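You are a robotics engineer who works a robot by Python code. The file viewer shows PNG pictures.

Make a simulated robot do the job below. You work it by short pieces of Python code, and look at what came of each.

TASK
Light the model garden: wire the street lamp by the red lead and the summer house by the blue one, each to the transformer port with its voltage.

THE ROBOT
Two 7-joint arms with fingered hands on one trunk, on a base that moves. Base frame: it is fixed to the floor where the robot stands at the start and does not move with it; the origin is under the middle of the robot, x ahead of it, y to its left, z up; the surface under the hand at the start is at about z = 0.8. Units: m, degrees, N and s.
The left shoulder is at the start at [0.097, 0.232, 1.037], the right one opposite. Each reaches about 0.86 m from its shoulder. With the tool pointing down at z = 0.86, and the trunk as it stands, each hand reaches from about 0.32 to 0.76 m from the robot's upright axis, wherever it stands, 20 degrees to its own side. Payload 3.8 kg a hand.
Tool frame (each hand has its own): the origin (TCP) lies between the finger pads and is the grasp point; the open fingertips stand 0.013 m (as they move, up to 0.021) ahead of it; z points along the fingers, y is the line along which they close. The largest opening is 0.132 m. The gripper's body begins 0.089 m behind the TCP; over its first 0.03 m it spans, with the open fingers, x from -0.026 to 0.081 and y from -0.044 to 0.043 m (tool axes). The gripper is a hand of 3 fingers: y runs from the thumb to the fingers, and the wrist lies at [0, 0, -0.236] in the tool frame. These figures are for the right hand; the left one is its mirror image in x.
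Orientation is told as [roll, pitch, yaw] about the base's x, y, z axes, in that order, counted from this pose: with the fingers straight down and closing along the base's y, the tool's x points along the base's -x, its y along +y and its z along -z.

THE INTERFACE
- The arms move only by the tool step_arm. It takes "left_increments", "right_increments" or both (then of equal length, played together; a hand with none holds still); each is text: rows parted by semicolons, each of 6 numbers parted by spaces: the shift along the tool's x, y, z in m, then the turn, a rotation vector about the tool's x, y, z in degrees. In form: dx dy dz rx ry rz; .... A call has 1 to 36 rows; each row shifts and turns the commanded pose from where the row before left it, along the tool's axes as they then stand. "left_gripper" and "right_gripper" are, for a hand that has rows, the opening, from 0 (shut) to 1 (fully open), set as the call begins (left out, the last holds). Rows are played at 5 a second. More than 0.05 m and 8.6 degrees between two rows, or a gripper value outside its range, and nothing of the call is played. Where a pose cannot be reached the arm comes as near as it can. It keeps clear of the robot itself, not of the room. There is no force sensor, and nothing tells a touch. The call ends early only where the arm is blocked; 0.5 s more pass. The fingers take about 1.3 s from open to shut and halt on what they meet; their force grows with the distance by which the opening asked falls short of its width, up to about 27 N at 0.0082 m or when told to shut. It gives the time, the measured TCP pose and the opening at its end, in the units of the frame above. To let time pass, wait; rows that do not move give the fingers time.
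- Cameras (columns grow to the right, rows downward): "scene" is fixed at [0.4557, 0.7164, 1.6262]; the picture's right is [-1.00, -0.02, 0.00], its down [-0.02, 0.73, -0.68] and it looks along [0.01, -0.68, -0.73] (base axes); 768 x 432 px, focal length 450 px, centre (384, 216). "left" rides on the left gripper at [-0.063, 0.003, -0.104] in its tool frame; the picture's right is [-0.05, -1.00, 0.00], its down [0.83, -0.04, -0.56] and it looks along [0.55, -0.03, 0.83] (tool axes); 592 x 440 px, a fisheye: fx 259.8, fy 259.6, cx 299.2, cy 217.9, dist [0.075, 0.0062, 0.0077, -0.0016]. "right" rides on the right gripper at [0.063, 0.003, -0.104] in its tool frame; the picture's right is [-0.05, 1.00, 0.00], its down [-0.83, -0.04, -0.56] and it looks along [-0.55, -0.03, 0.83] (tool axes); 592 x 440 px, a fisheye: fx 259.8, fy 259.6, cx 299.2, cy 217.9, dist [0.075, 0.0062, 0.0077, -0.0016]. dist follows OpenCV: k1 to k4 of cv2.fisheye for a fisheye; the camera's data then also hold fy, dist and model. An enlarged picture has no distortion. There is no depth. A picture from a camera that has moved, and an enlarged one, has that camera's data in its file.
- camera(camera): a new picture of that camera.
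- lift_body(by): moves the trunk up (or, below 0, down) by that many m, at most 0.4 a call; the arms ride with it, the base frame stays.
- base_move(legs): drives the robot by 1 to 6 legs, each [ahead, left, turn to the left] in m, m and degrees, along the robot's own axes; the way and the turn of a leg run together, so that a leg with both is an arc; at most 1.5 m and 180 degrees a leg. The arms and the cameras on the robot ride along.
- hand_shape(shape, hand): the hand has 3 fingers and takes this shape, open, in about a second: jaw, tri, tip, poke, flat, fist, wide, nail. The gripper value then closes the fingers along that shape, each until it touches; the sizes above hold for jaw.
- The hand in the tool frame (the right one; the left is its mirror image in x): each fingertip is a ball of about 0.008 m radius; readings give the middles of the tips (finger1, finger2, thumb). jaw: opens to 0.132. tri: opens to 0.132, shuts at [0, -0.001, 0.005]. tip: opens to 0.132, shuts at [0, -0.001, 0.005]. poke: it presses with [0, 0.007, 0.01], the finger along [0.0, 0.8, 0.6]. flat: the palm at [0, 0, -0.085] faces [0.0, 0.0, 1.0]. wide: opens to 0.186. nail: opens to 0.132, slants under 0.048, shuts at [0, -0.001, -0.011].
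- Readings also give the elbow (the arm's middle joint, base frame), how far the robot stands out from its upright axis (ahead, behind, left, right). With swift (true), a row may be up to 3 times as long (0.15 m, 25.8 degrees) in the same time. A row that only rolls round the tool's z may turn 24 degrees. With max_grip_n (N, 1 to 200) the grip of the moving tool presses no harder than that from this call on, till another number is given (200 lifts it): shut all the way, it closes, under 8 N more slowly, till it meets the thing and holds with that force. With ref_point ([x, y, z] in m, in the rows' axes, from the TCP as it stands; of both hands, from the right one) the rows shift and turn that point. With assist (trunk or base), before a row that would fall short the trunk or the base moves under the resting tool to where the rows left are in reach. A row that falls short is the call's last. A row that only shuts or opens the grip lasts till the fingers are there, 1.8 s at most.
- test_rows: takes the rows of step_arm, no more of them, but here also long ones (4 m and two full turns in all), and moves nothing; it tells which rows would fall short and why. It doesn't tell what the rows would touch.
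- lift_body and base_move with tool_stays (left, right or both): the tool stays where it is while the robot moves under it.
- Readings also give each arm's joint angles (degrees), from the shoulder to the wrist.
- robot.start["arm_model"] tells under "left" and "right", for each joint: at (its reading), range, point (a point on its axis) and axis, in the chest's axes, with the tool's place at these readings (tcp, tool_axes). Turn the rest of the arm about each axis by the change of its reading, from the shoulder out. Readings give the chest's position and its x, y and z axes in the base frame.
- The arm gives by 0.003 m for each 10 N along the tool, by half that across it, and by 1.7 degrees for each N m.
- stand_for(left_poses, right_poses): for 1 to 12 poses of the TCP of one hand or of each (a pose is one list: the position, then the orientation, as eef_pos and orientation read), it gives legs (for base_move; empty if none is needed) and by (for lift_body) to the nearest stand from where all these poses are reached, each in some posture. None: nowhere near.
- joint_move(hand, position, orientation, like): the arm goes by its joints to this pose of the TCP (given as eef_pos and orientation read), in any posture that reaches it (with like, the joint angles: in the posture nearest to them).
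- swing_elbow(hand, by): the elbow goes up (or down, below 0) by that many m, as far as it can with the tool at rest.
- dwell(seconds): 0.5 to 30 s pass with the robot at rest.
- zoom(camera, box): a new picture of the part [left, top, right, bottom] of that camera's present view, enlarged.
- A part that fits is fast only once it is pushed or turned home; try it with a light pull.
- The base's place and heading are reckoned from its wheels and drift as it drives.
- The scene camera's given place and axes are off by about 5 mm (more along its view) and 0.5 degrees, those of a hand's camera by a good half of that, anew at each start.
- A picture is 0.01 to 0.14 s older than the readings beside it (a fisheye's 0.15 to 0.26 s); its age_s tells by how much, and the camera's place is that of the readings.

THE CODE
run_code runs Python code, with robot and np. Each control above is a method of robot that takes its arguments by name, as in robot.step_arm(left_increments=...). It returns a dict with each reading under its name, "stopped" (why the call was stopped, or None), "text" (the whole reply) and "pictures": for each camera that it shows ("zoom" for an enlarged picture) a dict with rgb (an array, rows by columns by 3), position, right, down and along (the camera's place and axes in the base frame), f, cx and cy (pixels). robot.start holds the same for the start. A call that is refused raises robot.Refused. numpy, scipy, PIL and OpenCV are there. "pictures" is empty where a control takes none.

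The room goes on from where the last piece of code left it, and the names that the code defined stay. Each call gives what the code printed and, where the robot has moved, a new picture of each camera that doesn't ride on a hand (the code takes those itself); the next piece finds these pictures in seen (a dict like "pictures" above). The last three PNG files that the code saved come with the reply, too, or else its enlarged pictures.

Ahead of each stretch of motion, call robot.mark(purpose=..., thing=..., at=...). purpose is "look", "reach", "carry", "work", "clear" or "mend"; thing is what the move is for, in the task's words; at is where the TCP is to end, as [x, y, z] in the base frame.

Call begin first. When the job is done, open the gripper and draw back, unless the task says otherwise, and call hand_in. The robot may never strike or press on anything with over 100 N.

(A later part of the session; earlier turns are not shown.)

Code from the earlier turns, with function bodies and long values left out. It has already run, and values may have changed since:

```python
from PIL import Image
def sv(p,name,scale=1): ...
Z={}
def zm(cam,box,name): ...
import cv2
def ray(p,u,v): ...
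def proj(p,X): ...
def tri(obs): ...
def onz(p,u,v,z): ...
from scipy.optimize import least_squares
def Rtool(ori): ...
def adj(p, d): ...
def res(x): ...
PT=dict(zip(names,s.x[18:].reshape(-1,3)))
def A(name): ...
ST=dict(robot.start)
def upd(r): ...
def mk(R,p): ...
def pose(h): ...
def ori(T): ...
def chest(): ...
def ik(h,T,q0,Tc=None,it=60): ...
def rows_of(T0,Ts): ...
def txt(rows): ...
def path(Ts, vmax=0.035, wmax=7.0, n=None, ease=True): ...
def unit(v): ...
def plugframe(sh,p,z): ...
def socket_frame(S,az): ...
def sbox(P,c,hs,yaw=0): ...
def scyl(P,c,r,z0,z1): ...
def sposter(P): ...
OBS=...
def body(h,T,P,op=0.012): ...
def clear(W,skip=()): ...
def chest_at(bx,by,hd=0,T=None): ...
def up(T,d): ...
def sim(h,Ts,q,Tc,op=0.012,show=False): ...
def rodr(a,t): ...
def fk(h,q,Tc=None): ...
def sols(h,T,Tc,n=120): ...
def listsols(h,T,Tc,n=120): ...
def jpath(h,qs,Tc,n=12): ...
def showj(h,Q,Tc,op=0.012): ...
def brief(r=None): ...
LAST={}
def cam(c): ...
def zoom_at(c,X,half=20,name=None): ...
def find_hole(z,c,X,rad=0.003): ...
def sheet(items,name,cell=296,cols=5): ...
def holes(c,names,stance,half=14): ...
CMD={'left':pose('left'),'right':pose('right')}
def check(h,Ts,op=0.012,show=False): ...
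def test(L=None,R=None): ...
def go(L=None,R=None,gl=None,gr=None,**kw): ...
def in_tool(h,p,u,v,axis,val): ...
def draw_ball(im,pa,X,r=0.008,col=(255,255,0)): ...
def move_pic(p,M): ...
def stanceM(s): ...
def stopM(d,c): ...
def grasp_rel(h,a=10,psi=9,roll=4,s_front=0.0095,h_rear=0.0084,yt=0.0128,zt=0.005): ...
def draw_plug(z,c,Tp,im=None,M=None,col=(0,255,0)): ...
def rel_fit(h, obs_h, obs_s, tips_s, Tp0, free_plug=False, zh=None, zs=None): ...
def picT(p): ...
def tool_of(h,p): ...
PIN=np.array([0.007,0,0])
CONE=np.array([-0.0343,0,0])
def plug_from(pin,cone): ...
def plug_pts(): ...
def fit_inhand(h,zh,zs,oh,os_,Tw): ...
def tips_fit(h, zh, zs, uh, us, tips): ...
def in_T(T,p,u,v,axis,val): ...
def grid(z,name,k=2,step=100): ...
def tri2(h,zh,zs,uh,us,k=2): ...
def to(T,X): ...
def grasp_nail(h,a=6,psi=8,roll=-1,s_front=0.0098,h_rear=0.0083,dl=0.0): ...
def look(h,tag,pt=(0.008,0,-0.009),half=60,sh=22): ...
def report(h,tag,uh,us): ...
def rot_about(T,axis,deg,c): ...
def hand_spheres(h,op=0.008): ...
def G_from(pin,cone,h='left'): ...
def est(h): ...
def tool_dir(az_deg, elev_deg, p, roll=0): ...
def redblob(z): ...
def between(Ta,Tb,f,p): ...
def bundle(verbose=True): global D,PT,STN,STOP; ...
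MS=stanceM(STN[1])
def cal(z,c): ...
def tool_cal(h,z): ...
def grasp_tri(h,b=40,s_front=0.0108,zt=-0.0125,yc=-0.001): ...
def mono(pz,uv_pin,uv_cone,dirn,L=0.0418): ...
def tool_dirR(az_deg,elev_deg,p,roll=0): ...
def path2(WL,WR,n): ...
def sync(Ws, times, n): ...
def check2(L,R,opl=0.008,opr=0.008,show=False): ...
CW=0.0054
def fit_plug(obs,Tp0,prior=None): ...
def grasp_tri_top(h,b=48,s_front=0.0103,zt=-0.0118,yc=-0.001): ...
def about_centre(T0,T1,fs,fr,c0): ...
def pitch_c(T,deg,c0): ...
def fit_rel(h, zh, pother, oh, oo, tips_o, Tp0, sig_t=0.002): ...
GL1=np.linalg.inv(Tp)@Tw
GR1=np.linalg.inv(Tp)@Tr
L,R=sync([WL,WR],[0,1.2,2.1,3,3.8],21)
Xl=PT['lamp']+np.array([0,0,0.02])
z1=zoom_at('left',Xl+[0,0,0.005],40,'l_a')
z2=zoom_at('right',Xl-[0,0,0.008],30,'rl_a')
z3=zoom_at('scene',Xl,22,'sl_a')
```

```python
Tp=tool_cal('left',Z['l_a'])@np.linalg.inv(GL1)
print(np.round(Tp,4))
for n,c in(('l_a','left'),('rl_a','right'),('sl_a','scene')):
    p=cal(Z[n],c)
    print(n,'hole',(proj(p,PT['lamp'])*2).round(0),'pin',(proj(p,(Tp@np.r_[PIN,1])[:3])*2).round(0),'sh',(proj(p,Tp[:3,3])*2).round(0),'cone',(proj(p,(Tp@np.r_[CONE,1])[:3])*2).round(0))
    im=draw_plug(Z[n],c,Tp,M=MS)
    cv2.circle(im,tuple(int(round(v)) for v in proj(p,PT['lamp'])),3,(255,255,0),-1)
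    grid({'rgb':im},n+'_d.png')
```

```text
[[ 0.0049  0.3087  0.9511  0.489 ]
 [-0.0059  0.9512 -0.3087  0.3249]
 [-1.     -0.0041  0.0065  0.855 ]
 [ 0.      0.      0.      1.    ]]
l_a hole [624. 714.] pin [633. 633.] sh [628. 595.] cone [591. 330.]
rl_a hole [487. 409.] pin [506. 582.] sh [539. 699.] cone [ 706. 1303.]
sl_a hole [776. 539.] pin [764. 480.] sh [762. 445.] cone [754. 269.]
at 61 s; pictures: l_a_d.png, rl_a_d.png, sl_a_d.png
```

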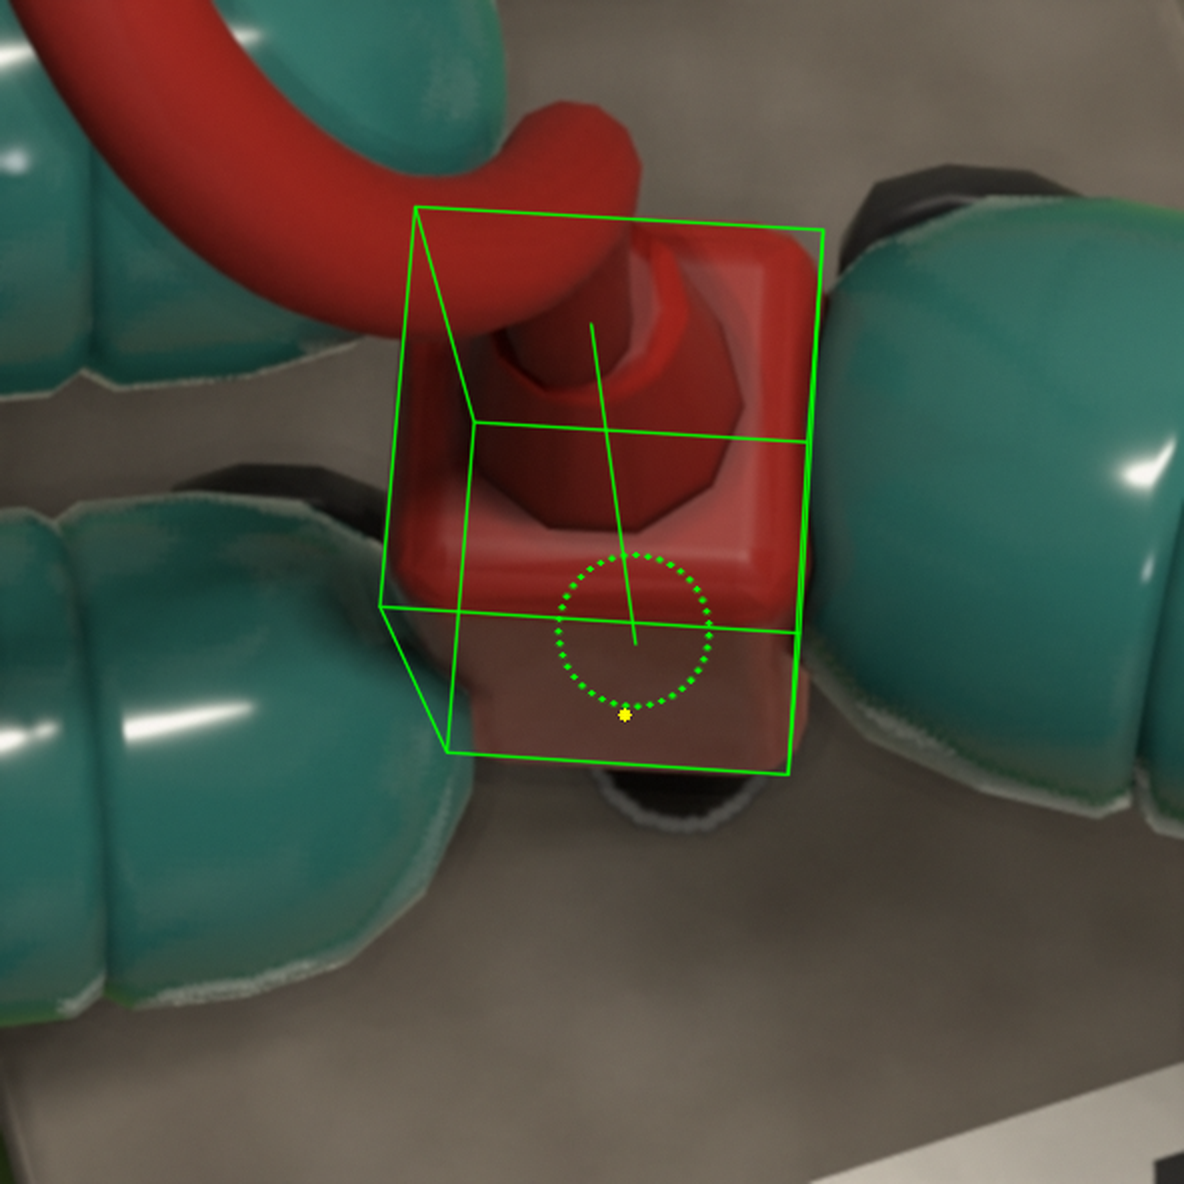

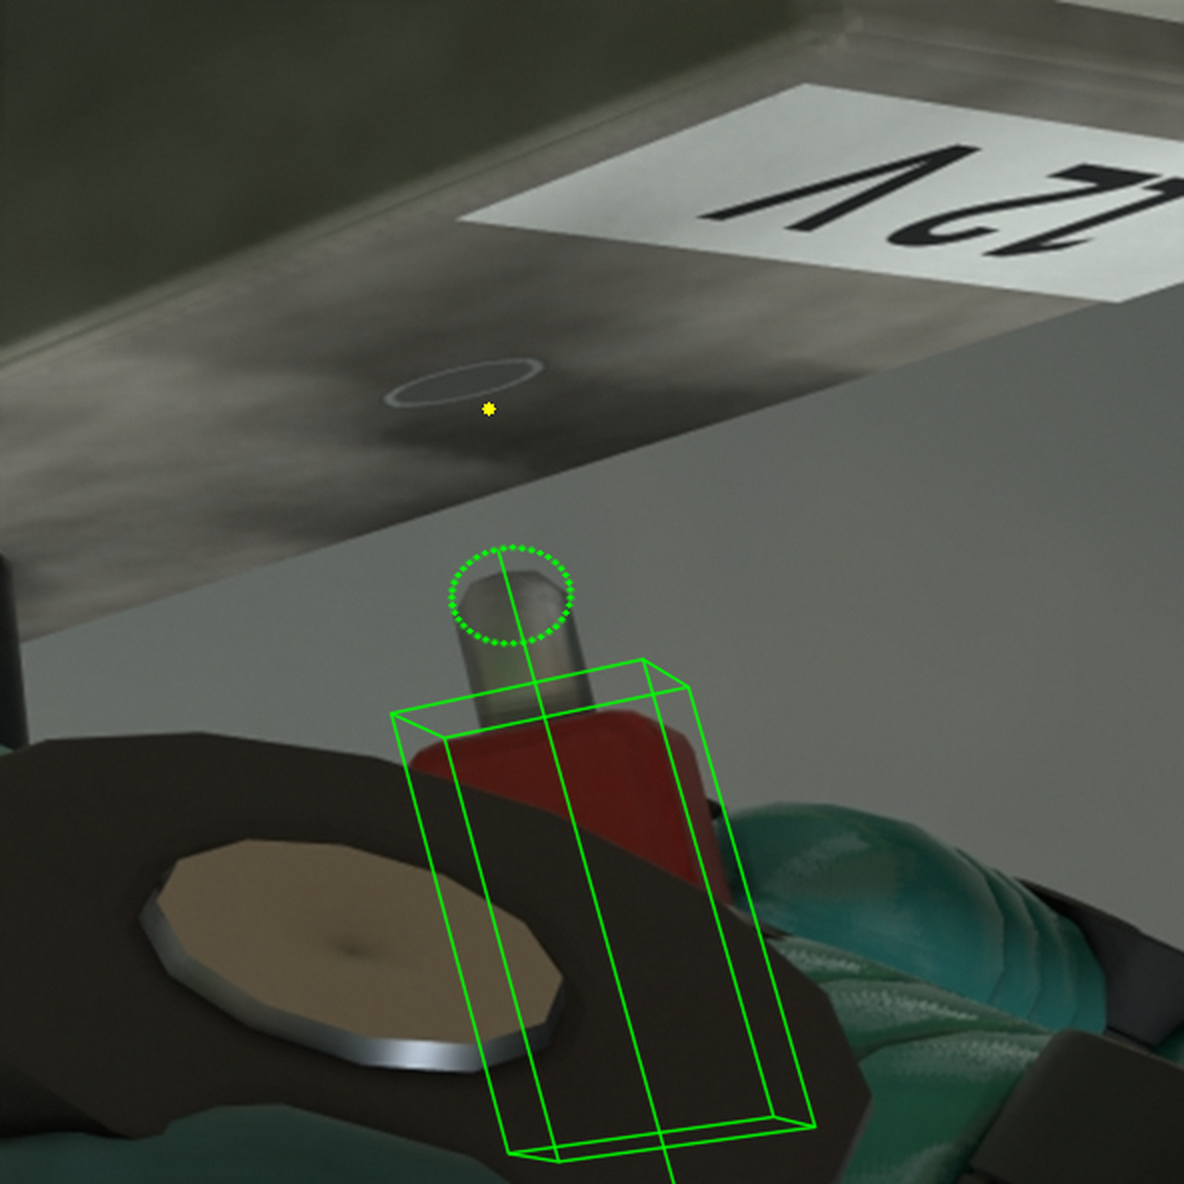

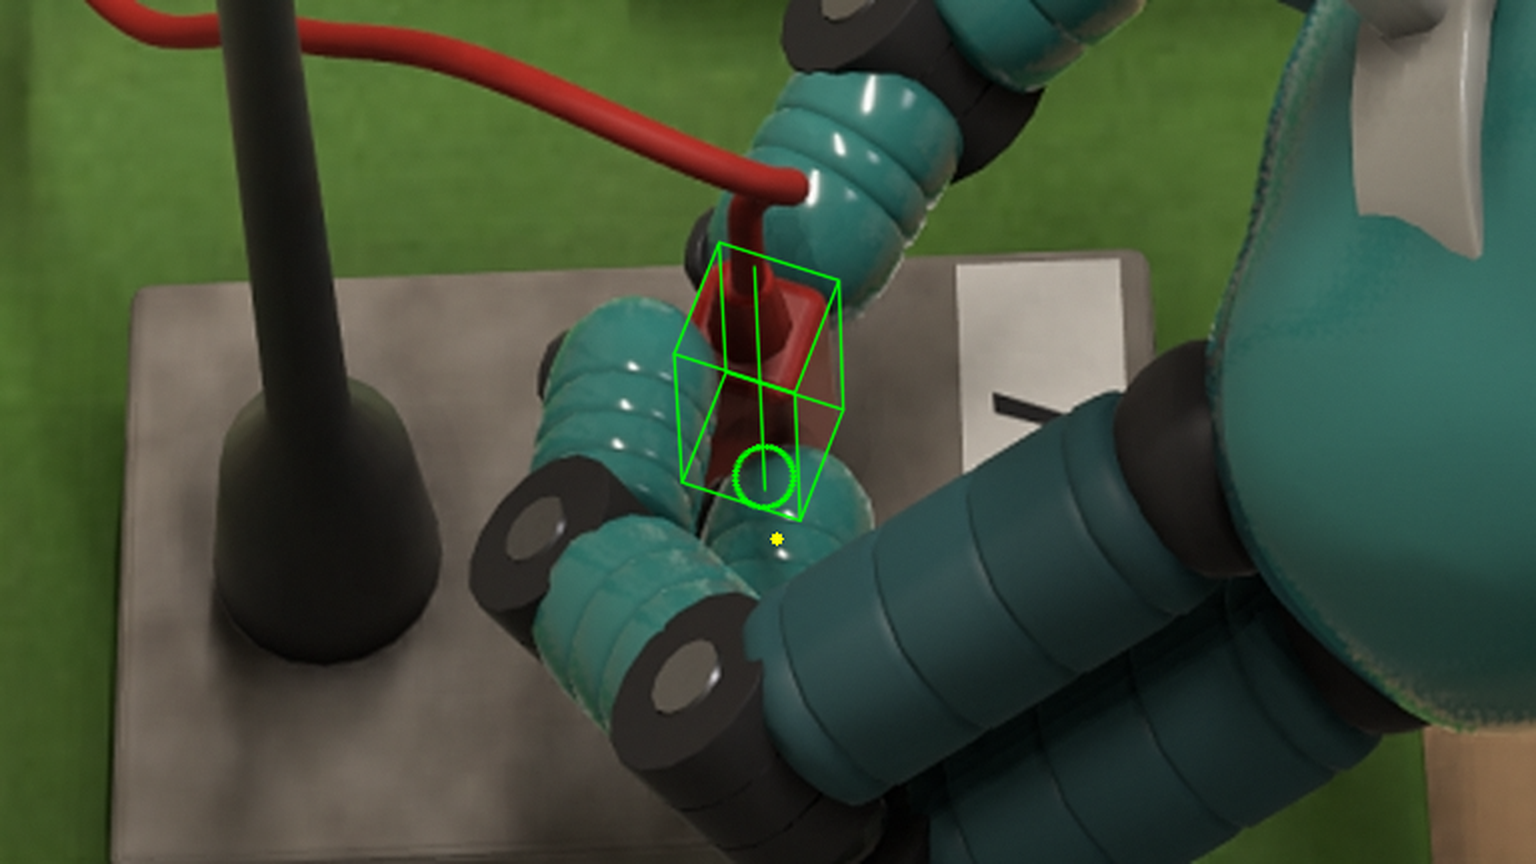

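```python
itl,ol=holes('left',['3V','6V','12V'],1)
itr,orr=holes('right',['3V','6V','12V','house'],1)
def fit_all(hobs,pobs,plugs,sig_t=0.002,sig_r=0.3):
    # hobs: (name,cam,z,u,v,sg) in 1x px ; pobs: (plug,cam,z,X,u2,v2,sg)
    keys=list(plugs);C={'left':0,'right':1,'scene':2}
    base={}
    for c in C:
        zs=[o[2] for o in hobs if o[1]==c]+[o[2] for o in pobs if o[1]==c]
        base[c]=np.array(cal(zs[0],c)['position']) if zs else np.zeros(3)
    P={id(o[2]):cal(o[2],o[1]) for o in list(hobs)+list(pobs)}
    def unpack(x):
        M={c:stopM(x[6*i:6*i+6],base[c]) for c,i in C.items()}
        T={k:stopM(x[18+6*j:24+6*j],plugs[k][:3,3])@plugs[k] for j,k in enumerate(keys)}
        return M,T
    def res(x):
        M,T=unpack(x);r=[]
        for n,c,z,u,v,sg in hobs: r+=list((proj(move_pic(P[id(z)],M[c]),PT[n])-[u,v])/sg)
        for k,c,z,X,u,v,sg in pobs: r+=list((proj(move_pic(P[id(z)],M[c]),(T[k]@np.r_[X,1])[:3])-[u/2,v/2])/sg)
        for c,i in C.items():
            s=0.15 if c=='scene' else 1
            r+=list(x[6*i:6*i+3]/(sig_t*s))+list(x[6*i+3:6*i+6]/np.radians(sig_r*s))
        for j in range(len(keys)): r+=list(x[18+6*j:21+6*j]/0.01)+list(x[21+6*j:24+6*j]/np.radians(6))
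        return np.array(r)
    n=18+6*len(keys)
    s=least_squares(res,np.zeros(n),x_scale=([0.001]*3+[0.01]*3)*(n//6))
    print('res',s.fun[:2*len(hobs)].round(1),s.fun[2*len(hobs):2*(len(hobs)+len(pobs))].round(1))
    for c,i in C.items(): print(c,(s.x[6*i:6*i+3]*1000).round(1),np.degrees(s.x[6*i+3:6*i+6]).round(2))
    return unpack(s.x)
hob=[(o[0],o[1],o[3],o[4],o[5],o[6]) for o in ol+orr]
hob+=[('lamp','left',Z['l_a'],683/2,737/2,3),('lamp','right',Z['rl_a'],464/2,383/2,1.5)]
z4=zoom_at('right',PT['12V']+np.array([0,0,0.022]),62,'r_a');grid(z4,'r_a.png')
z5=zoom_at('left',PT['12V']+np.array([0,0,0.018]),30,'lr_a');grid(z5,'lr_a.png')
z6=zoom_at('scene',PT['12V']+np.array([0,0,0.025]),22,'sr_a');grid(z6,'sr_a.png')
```

```text
left 3V (array([304.6539, 294.3296]), np.float64(1.2063769216461004), array([18.1148,  3.9339]), np.float64(45.039155710245296))
left 6V (array([294.5742, 303.0847]), np.float64(1.4394060471539227), array([4.3499, 0.5135]), np.float64(44.473293998317075))
left 12V (array([290.1224, 304.9118]), np.float64(1.0802522397069958), array([0.3034, 7.0071]), np.float64(43.91544636763133))
right 3V (array([264.1527, 275.5156]), np.float64(0.5373279858106934), array([-30.593 , -24.9109]), np.float64(44.91874927012438))
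right 6V (array([237.2828, 276.6324]), np.float64(1.0123511489057146), array([-52.6694, -24.6404]), np.float64(49.31301515413199))
right 12V (array([250.8942, 265.8952]), np.float64(0.7303363157643379), array([-43.2708, -31.9068]), np.float64(54.61583979339094))
right house (array([212.2932, 247.0656]), np.float64(0.6978263975590111), array([-96.9848, -59.1986]), np.float64(68.39418818446123))
at 61 s; pictures: r_a.png, lr_a.png, sr_a.png
```

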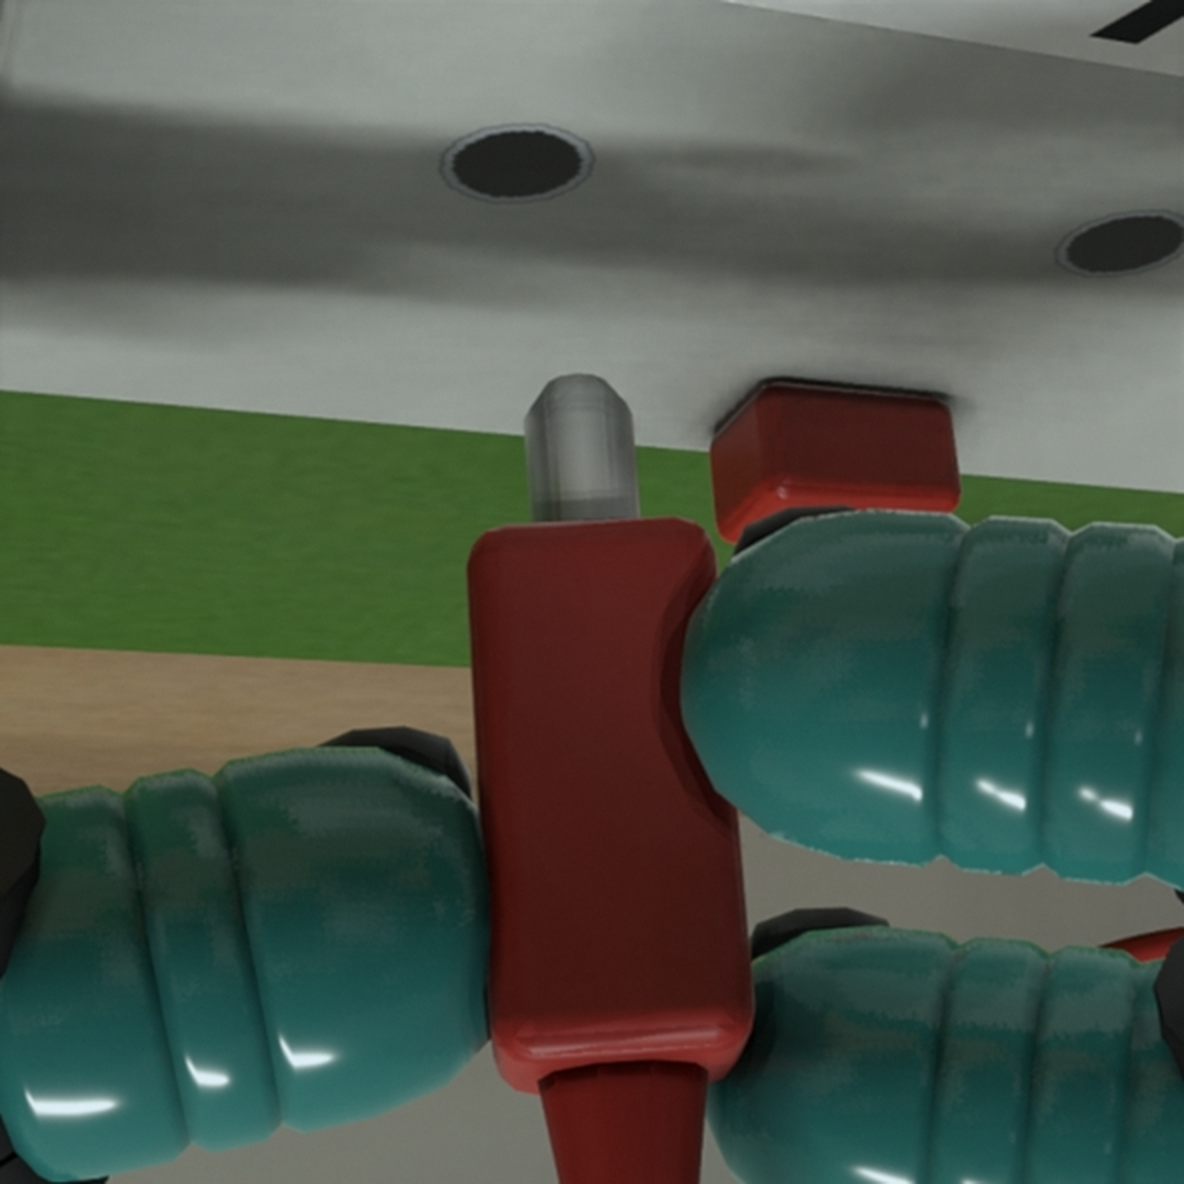

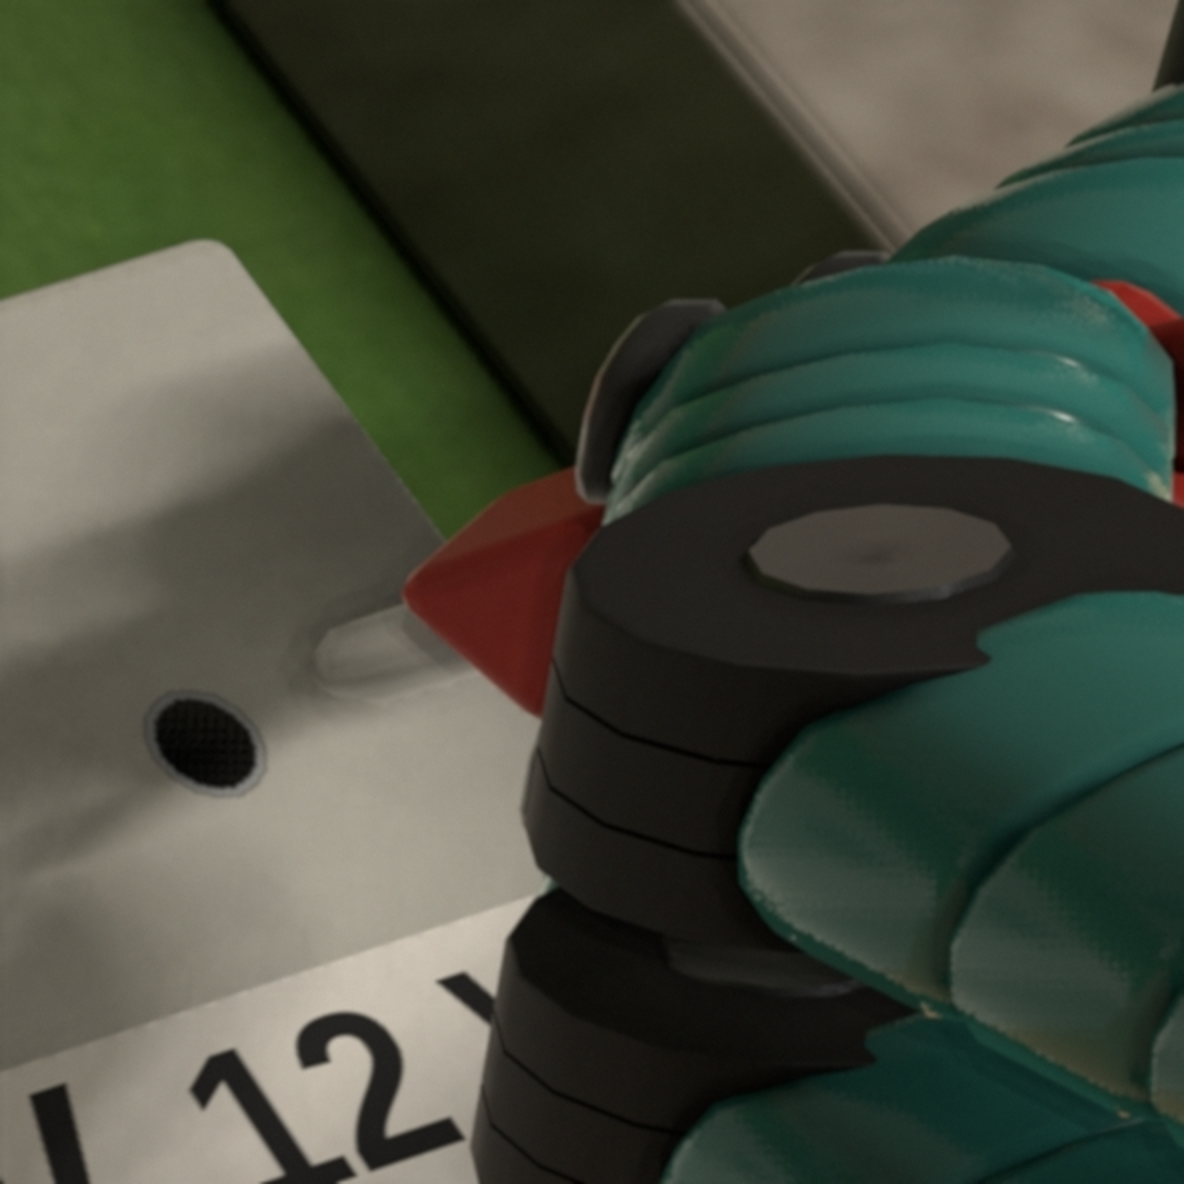

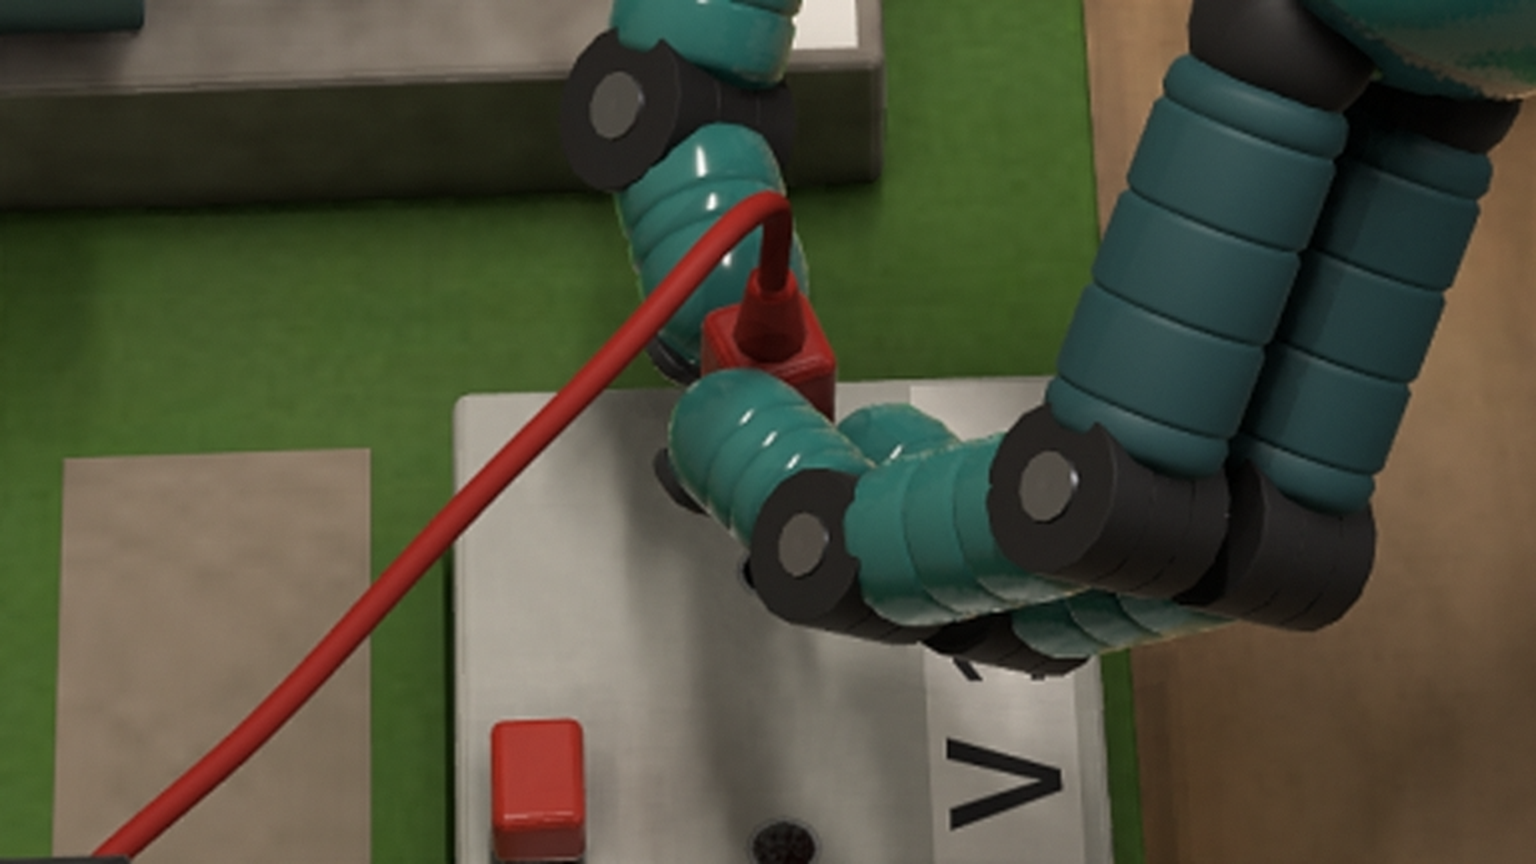

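```python
hob+=[('12V','right',Z['r_a'],517/2,163/2,0.7),('12V','left',Z['lr_a'],205/2,743/2,1)]
TpL=tool_cal('left',Z['l_a'])@np.linalg.inv(GL1);TpR=tool_cal('right',Z['r_a'])@np.linalg.inv(GR1)
pob=[('L','left',Z['l_a'],[-0.0253,0,0],606,416,3),('L','left',Z['l_a'],[-0.0003,0,-0.0058],637,770,3),('L','left',Z['l_a'],CONE,592,318,4),
('L','left',Z['l_a'],[-0.0246,-0.0052,-0.0052],785,597,6),('L','left',Z['l_a'],[-0.0246,0.0052,-0.0052],412,585,6),
('L','right',Z['rl_a'],[0.0095,0,0],505,572,3),('L','right',Z['rl_a'],[0.001,0,0],538,722,4),
('L','scene',Z['sl_a'],CONE,747,283,2),('L','scene',Z['sl_a'],[-0.0253,0,0],750,332,3),
('R','right',Z['r_a'],[0.007,0,0],579.5,422,2),('R','right',Z['r_a'],[-0.0003,0,-0.0058],590,522,2),('R','right',Z['r_a'],[-0.0248,0,-0.0055],622,1036,3),
('R','right',Z['r_a'],[-0.012,-0.0059,-0.0052],478,775,4),
('R','left',Z['lr_a'],[0.0095,0,0],315,662,3),('R','left',Z['lr_a'],[-0.0004,0.0055,0.0055],403,595,4),
('R','scene',Z['sr_a'],CONE,773,283,2),('R','scene',Z['sr_a'],[-0.0253,0,0],770,340,3)]
M,T=fit_all(hob,pob,{'L':TpL,'R':TpR})
for k,n in(('L','lamp'),('R','12V')):
    tip=(T[k]@[0.0095,0,0,1])[:3]
    print(k,'tip-hole mm',((tip-PT[n])*1000).round(1),'axis',T[k][:3,0].round(3),'z',T[k][:3,2].round(3))
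TL=M['left']@tool_cal('left',Z['l_a']);TR=M['right']@tool_cal('right',Z['r_a'])
print((np.linalg.inv(T['L'])@TL).round(4));print((np.linalg.inv(T['R'])@TR).round(4))
print(TL[:3,3],TR[:3,3],CMD['left'][:3,3],CMD['right'][:3,3])
```

```text
res [-1.6 -1.4  3.1  3.2 -0.8 -1.3 -3.2  1.9 11.7 -2.8 -4.4 -1.8  0.5  0.7  0.6 -1.2 -2.3  1.1 -3.6  1.8 -1.3 -1.1] [-0.  -0.7 -0.3  0.6 -0.4  0.   0.   0.5  0.2  0.6 -0.6  0.3 -0.2 -0.6 -0.1 -0.4  0.2 -0.7  0.3  2.5 -0.2 -0.8 -0.3 -0.8 -0.4 -1.2  2.   1.5 -2.1 -0.3 -0.2
  0.6 -0.  -0.1]
left [0.6 2.5 2.3] [-0.03 -0.09 -0.26]
right [-0.4  2.6  0.8] [-0.13 -0.46  0.02]
scene [ 0.1 -0.1  0. ] [-0.03 -0.02  0.01]
L tip-hole mm [ 0.7  1.  11.1] axis [-0.019 -0.017 -1.   ] z [ 0.958 -0.285 -0.013]
R tip-hole mm [ 1.3  3.4 11.1] axis [ 0.039  0.025 -0.999] z [0.92  0.389 0.046]
[[ 0.7678 -0.0938  0.6337 -0.0125]
 [ 0.0657  0.9955  0.0678  0.0021]
 [-0.6373 -0.0104  0.7706  0.0092]
 [ 0.      0.      0.      1.    ]]
[[ 0.6432 -0.0255  0.7653 -0.009 ]
 [-0.0355  0.9974  0.0631  0.0014]
 [-0.7649 -0.0678  0.6406  0.007 ]
 [ 0.      0.      0.      1.    ]]
[0.4986 0.3265 0.8706] [0.4824 0.158  0.8677] [0.497  0.325  0.8709] [0.4823 0.1552 0.8669]
at 61 s; pictures: none, as the robot has not moved
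```

```python
hob2=[o for o in hob if o[0]!='6V']
M,T=fit_all(hob2,pob,{'L':TpL,'R':TpR})
for k,n in(('L','lamp'),('R','12V')):
    tip=(T[k]@[0.0095,0,0,1])[:3]
    print(k,'tip-hole mm',((tip-PT[n])*1000).round(1),'axis',T[k][:3,0].round(3),'z',T[k][:3,2].round(3))
TL=M['left']@tool_cal('left',Z['l_a']);TR=M['right']@tool_cal('right',Z['r_a'])
GL1=np.linalg.inv(T['L'])@TL;GR1=np.linalg.inv(T['R'])@TR
CMD['left']=TL;CMD['right']=TR
SL=socket_frame(PT['lamp'],163)@GL1;S12=socket_frame(PT['12V'],203)@GR1
print(OBS)
```

```text
res [-0.   0.1  0.3  0.   0.9  1.  -0.3 -2.6  0.   0.6  0.4 -0.7 -0.7  0.4 -0.1  1.1 -0.7 -0.3] [ 0.  -0.7 -0.2  0.4 -0.4  0.1  0.1  0.6  0.1  0.6 -0.4  0.2  0.  -0.6 -0.  -0.4  0.2 -0.7  0.5  2.4 -0.3 -0.9 -0.2 -0.9 -0.4 -1.2  2.1  1.2 -1.9 -0.4 -0.3
  0.6 -0.1 -0.1]
left [0.8 2.7 1.9] [-0.13 -0.06 -0.27]
right [-0.1  2.4  0.7] [-0.09 -0.47  0.04]
scene [ 0.1 -0.1  0. ] [-0.03 -0.02  0.01]
L tip-hole mm [ 0.9  0.9 11.1] axis [-0.016 -0.02  -1.   ] z [ 0.958 -0.287 -0.01 ]
R tip-hole mm [ 1.5  3.3 11.1] axis [ 0.041  0.024 -0.999] z [0.915 0.4   0.047]
{'table': <function <lambda> at 0x7f8427a8c220>, 'mat': <function <lambda> at 0x7f8427abd120>, 'trafo': <function <lambda> at 0x7f8427a8c360>, 'button': <function <lambda> at 0x7f8427a8c400>, 'lampbase': <function <lambda> at 0x7f8427a8c4a0>, 'post': <function <lambda> at 0x7f8427a8c540>, 'lantern': <function <lambda> at 0x7f8427a8c5e0>, 'housebase': <function <lambda> at 0x7f8427a8c680>, 'house': <function <lambda> at 0x7f8427a8c720>, 'well': <function <lambda> at 0x7f8427a8c7c0>, 'roof': <function <lambda> at 0x7f8427a8c860>, 'posts': <function <lambda> at 0x7f8427a8c900>, 'winch': <function <lambda> at 0x7f8427a8c9a0>, 'tray': <function <lambda> at 0x7f8427a8ca40>, 'poster': <function sposter at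 0x7f8427a8c180>, 'wall': <function <lambda> at 0x7f8427abd1c0>}
at 61 s; pictures: none, as the robot has not moved
```

```python
for h,S in(('left',SL),('right',S12)):
    q,e,P=ik(h,S,np.array(ST[h+'_joint angles']),chest())
    for op in(0.008,0.028):
        B=body(h,S,P,op)
        W=np.concatenate(B)
        print(h,op,q.round(),{k:round(float((f(W[:,:3])-W[:,3]).min()),3) for k,f in OBS.items() if (f(W[:,:3])-W[:,3]).min()<0.03})
```

```text
left 0.008 [  96.  129.  -91.  126. -103.   12.  -72.] {'lampbase': 0.001, 'post': 0.013}
left 0.028 [  96.  129.  -91.  126. -103.   12.  -72.] {'trafo': 0.03, 'lampbase': 0.002, 'post': 0.014}
right 0.008 [134.   7. -86.  83.  60. -72.  -2.] {'mat': 0.03, 'trafo': 0.001, 'button': 0.018, 'well': 0.022}
right 0.028 [134.   7. -86.  83.  60. -72.  -2.] {'mat': 0.03, 'trafo': 0.001, 'button': 0.019, 'housebase': 0.025, 'well': 0.022}
at 61 s; pictures: none, as the robot has not moved
```

```python
L=path([CMD['left'],up(SL,0.0115)],n=4);R=path([CMD['right'],up(S12,0.0115)],n=4)
robot.mark(purpose='carry',thing='red lead plugs onto the street lamp socket and the 12 V port',at=[float(x) for x in L[-1][:3,3]])
r=go(L,R)
cam('left');cam('right');cam('scene')
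z=zoom_at('right',PT['lamp']+[0,0,0.008],20,'rl_b');grid(z,'rl_b.png')
z=zoom_at('right',PT['12V']+np.array([0,0,0.008]),30,'r_b');grid(z,'r_b.png')
z=zoom_at('left',PT['12V']+np.array([0,0,0.008]),20,'lr_b');grid(z,'lr_b.png')
```

```text
left t 62.0 pos [0.4948, 0.3221, 0.861] err mm [-2.8 -3.  -0.3] deg [0.22 0.21 0.04] w 0.0069 tips [[-0.0122, 0.0105, -0.0111], [0.0129, 0.0103, -0.0106], [-0.0003, -0.0142, -0.0115]] q [96.7, 130.3, -89.1, 127.0, -98.5, 13.6, -75.5] elbow [0.0532, 0.4112, 1.1415] chest [0.0514, -0.1217, 1.0241]
right t 62.0 pos [0.4802, 0.1529, 0.8566] err mm [-1.7 -2.  -1.7] deg [-0.15  0.6  -0.18] w 0.0079 tips [[0.0117, 0.0116, -0.0108], [-0.0124, 0.0111, -0.0114], [0.0009, -0.0134, -0.0122]] q [135.1, 8.2, -84.8, 83.5, 61.4, -72.3, -2.7] elbow [0.3858, -0.2117, 1.0846] chest [0.0514, -0.1217, 1.0241]
at 62 s; pictures: scene, rl_b.png, r_b.png, lr_b.png
```

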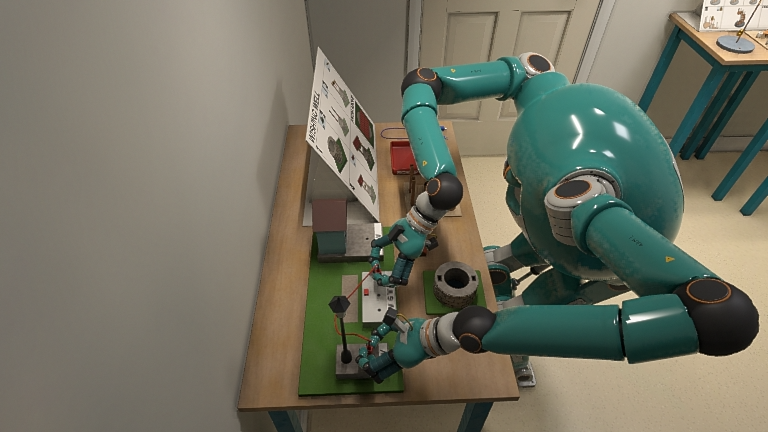

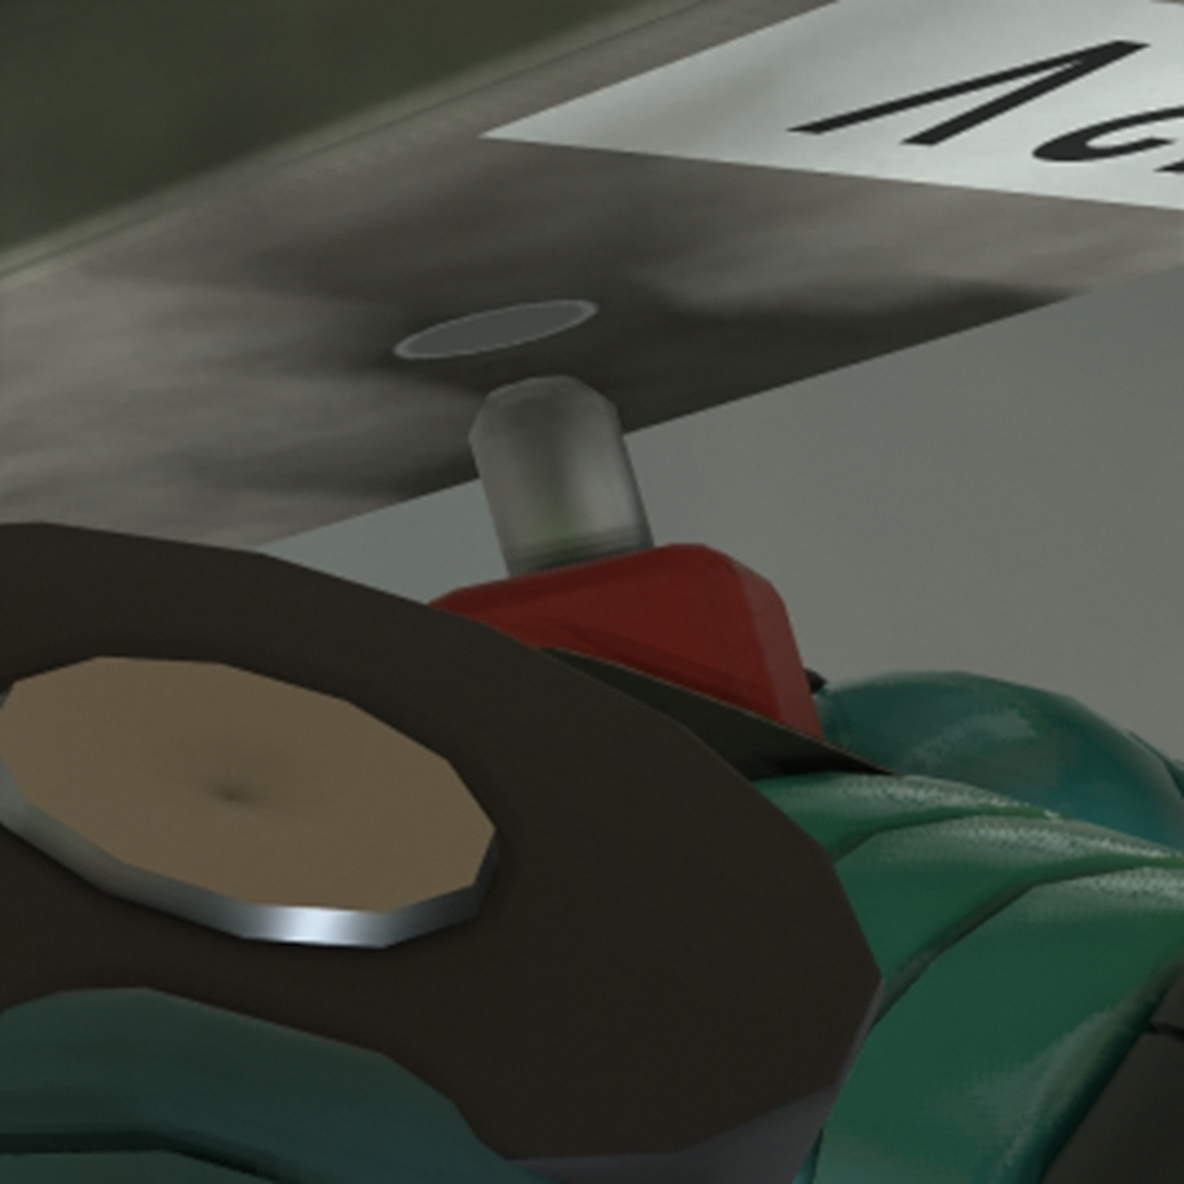

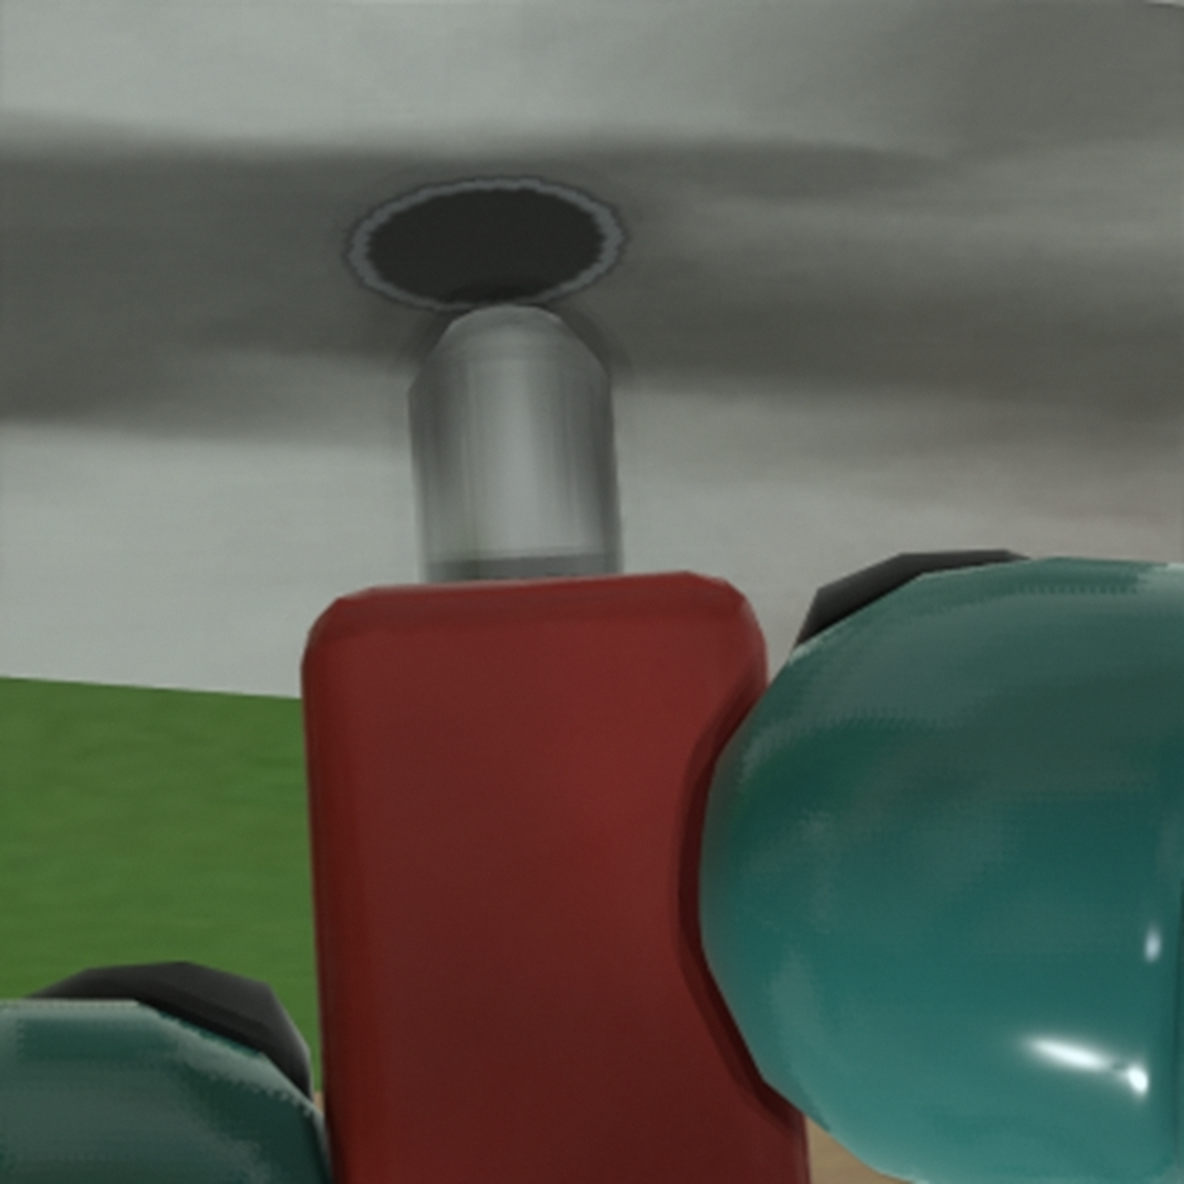

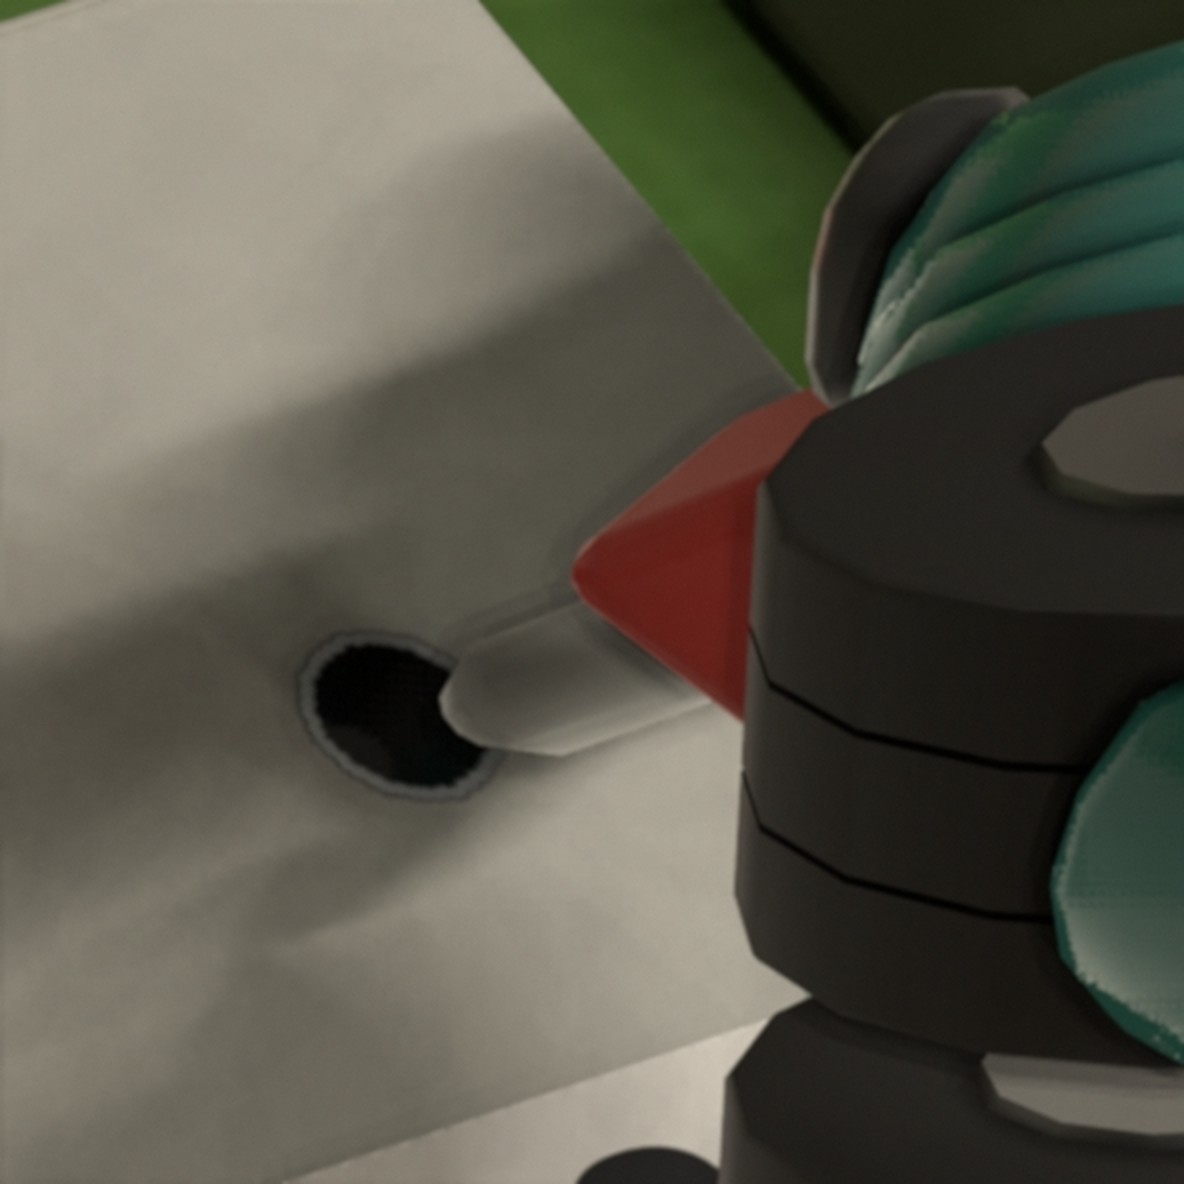

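```python
itl,ol=holes('left',['3V','6V'],1)
itr,orr=holes('right',['3V'],1)
hob=[(o[0],o[1],o[3],o[4],o[5],o[6]) for o in ol+orr]
hob+=[('lamp','right',Z['rl_b'],497/2,329/2,1.5),('12V','right',Z['r_b'],487/2,244/2,1),('12V','left',Z['lr_b'],400/2,715/2,1.5)]
z=zoom_at('left',PT['lamp']+np.array([0,0,0.02]),40,'l_b');grid(z,'l_b.png')
z=zoom_at('scene',PT['lamp']+np.array([0,0,0.02]),22,'sl_b');grid(z,'sl_b.png')
TpL=tool_cal('left',Z['l_b'])@np.linalg.inv(GL1);TpR=tool_cal('right',Z['r_b'])@np.linalg.inv(GR1)
for X in([-0.0253,0,0],[-0.0003,0,-0.0058],CONE): print((proj(cal(Z['l_b'],'left'),(TpL@np.r_[X,1])[:3])*2).round(0))
```

```text
left 3V (array([345.0019, 303.4546]), np.float64(1.237599835869434), array([56.9735,  6.9525]), np.float64(48.14170163511386))
left 6V (array([340.422 , 310.0846]), np.float64(1.382322562255897), array([54.2198,  9.4345]), np.float64(47.71233470659966))
right 3V (array([214.5003, 378.0695]), np.float64(1.0764891560796976), array([-77.324 ,  82.9811]), np.float64(44.85412473462957))
[681. 486.]
[711. 847.]
[664. 392.]
at 62 s; pictures: l_b.png, sl_b.png
```

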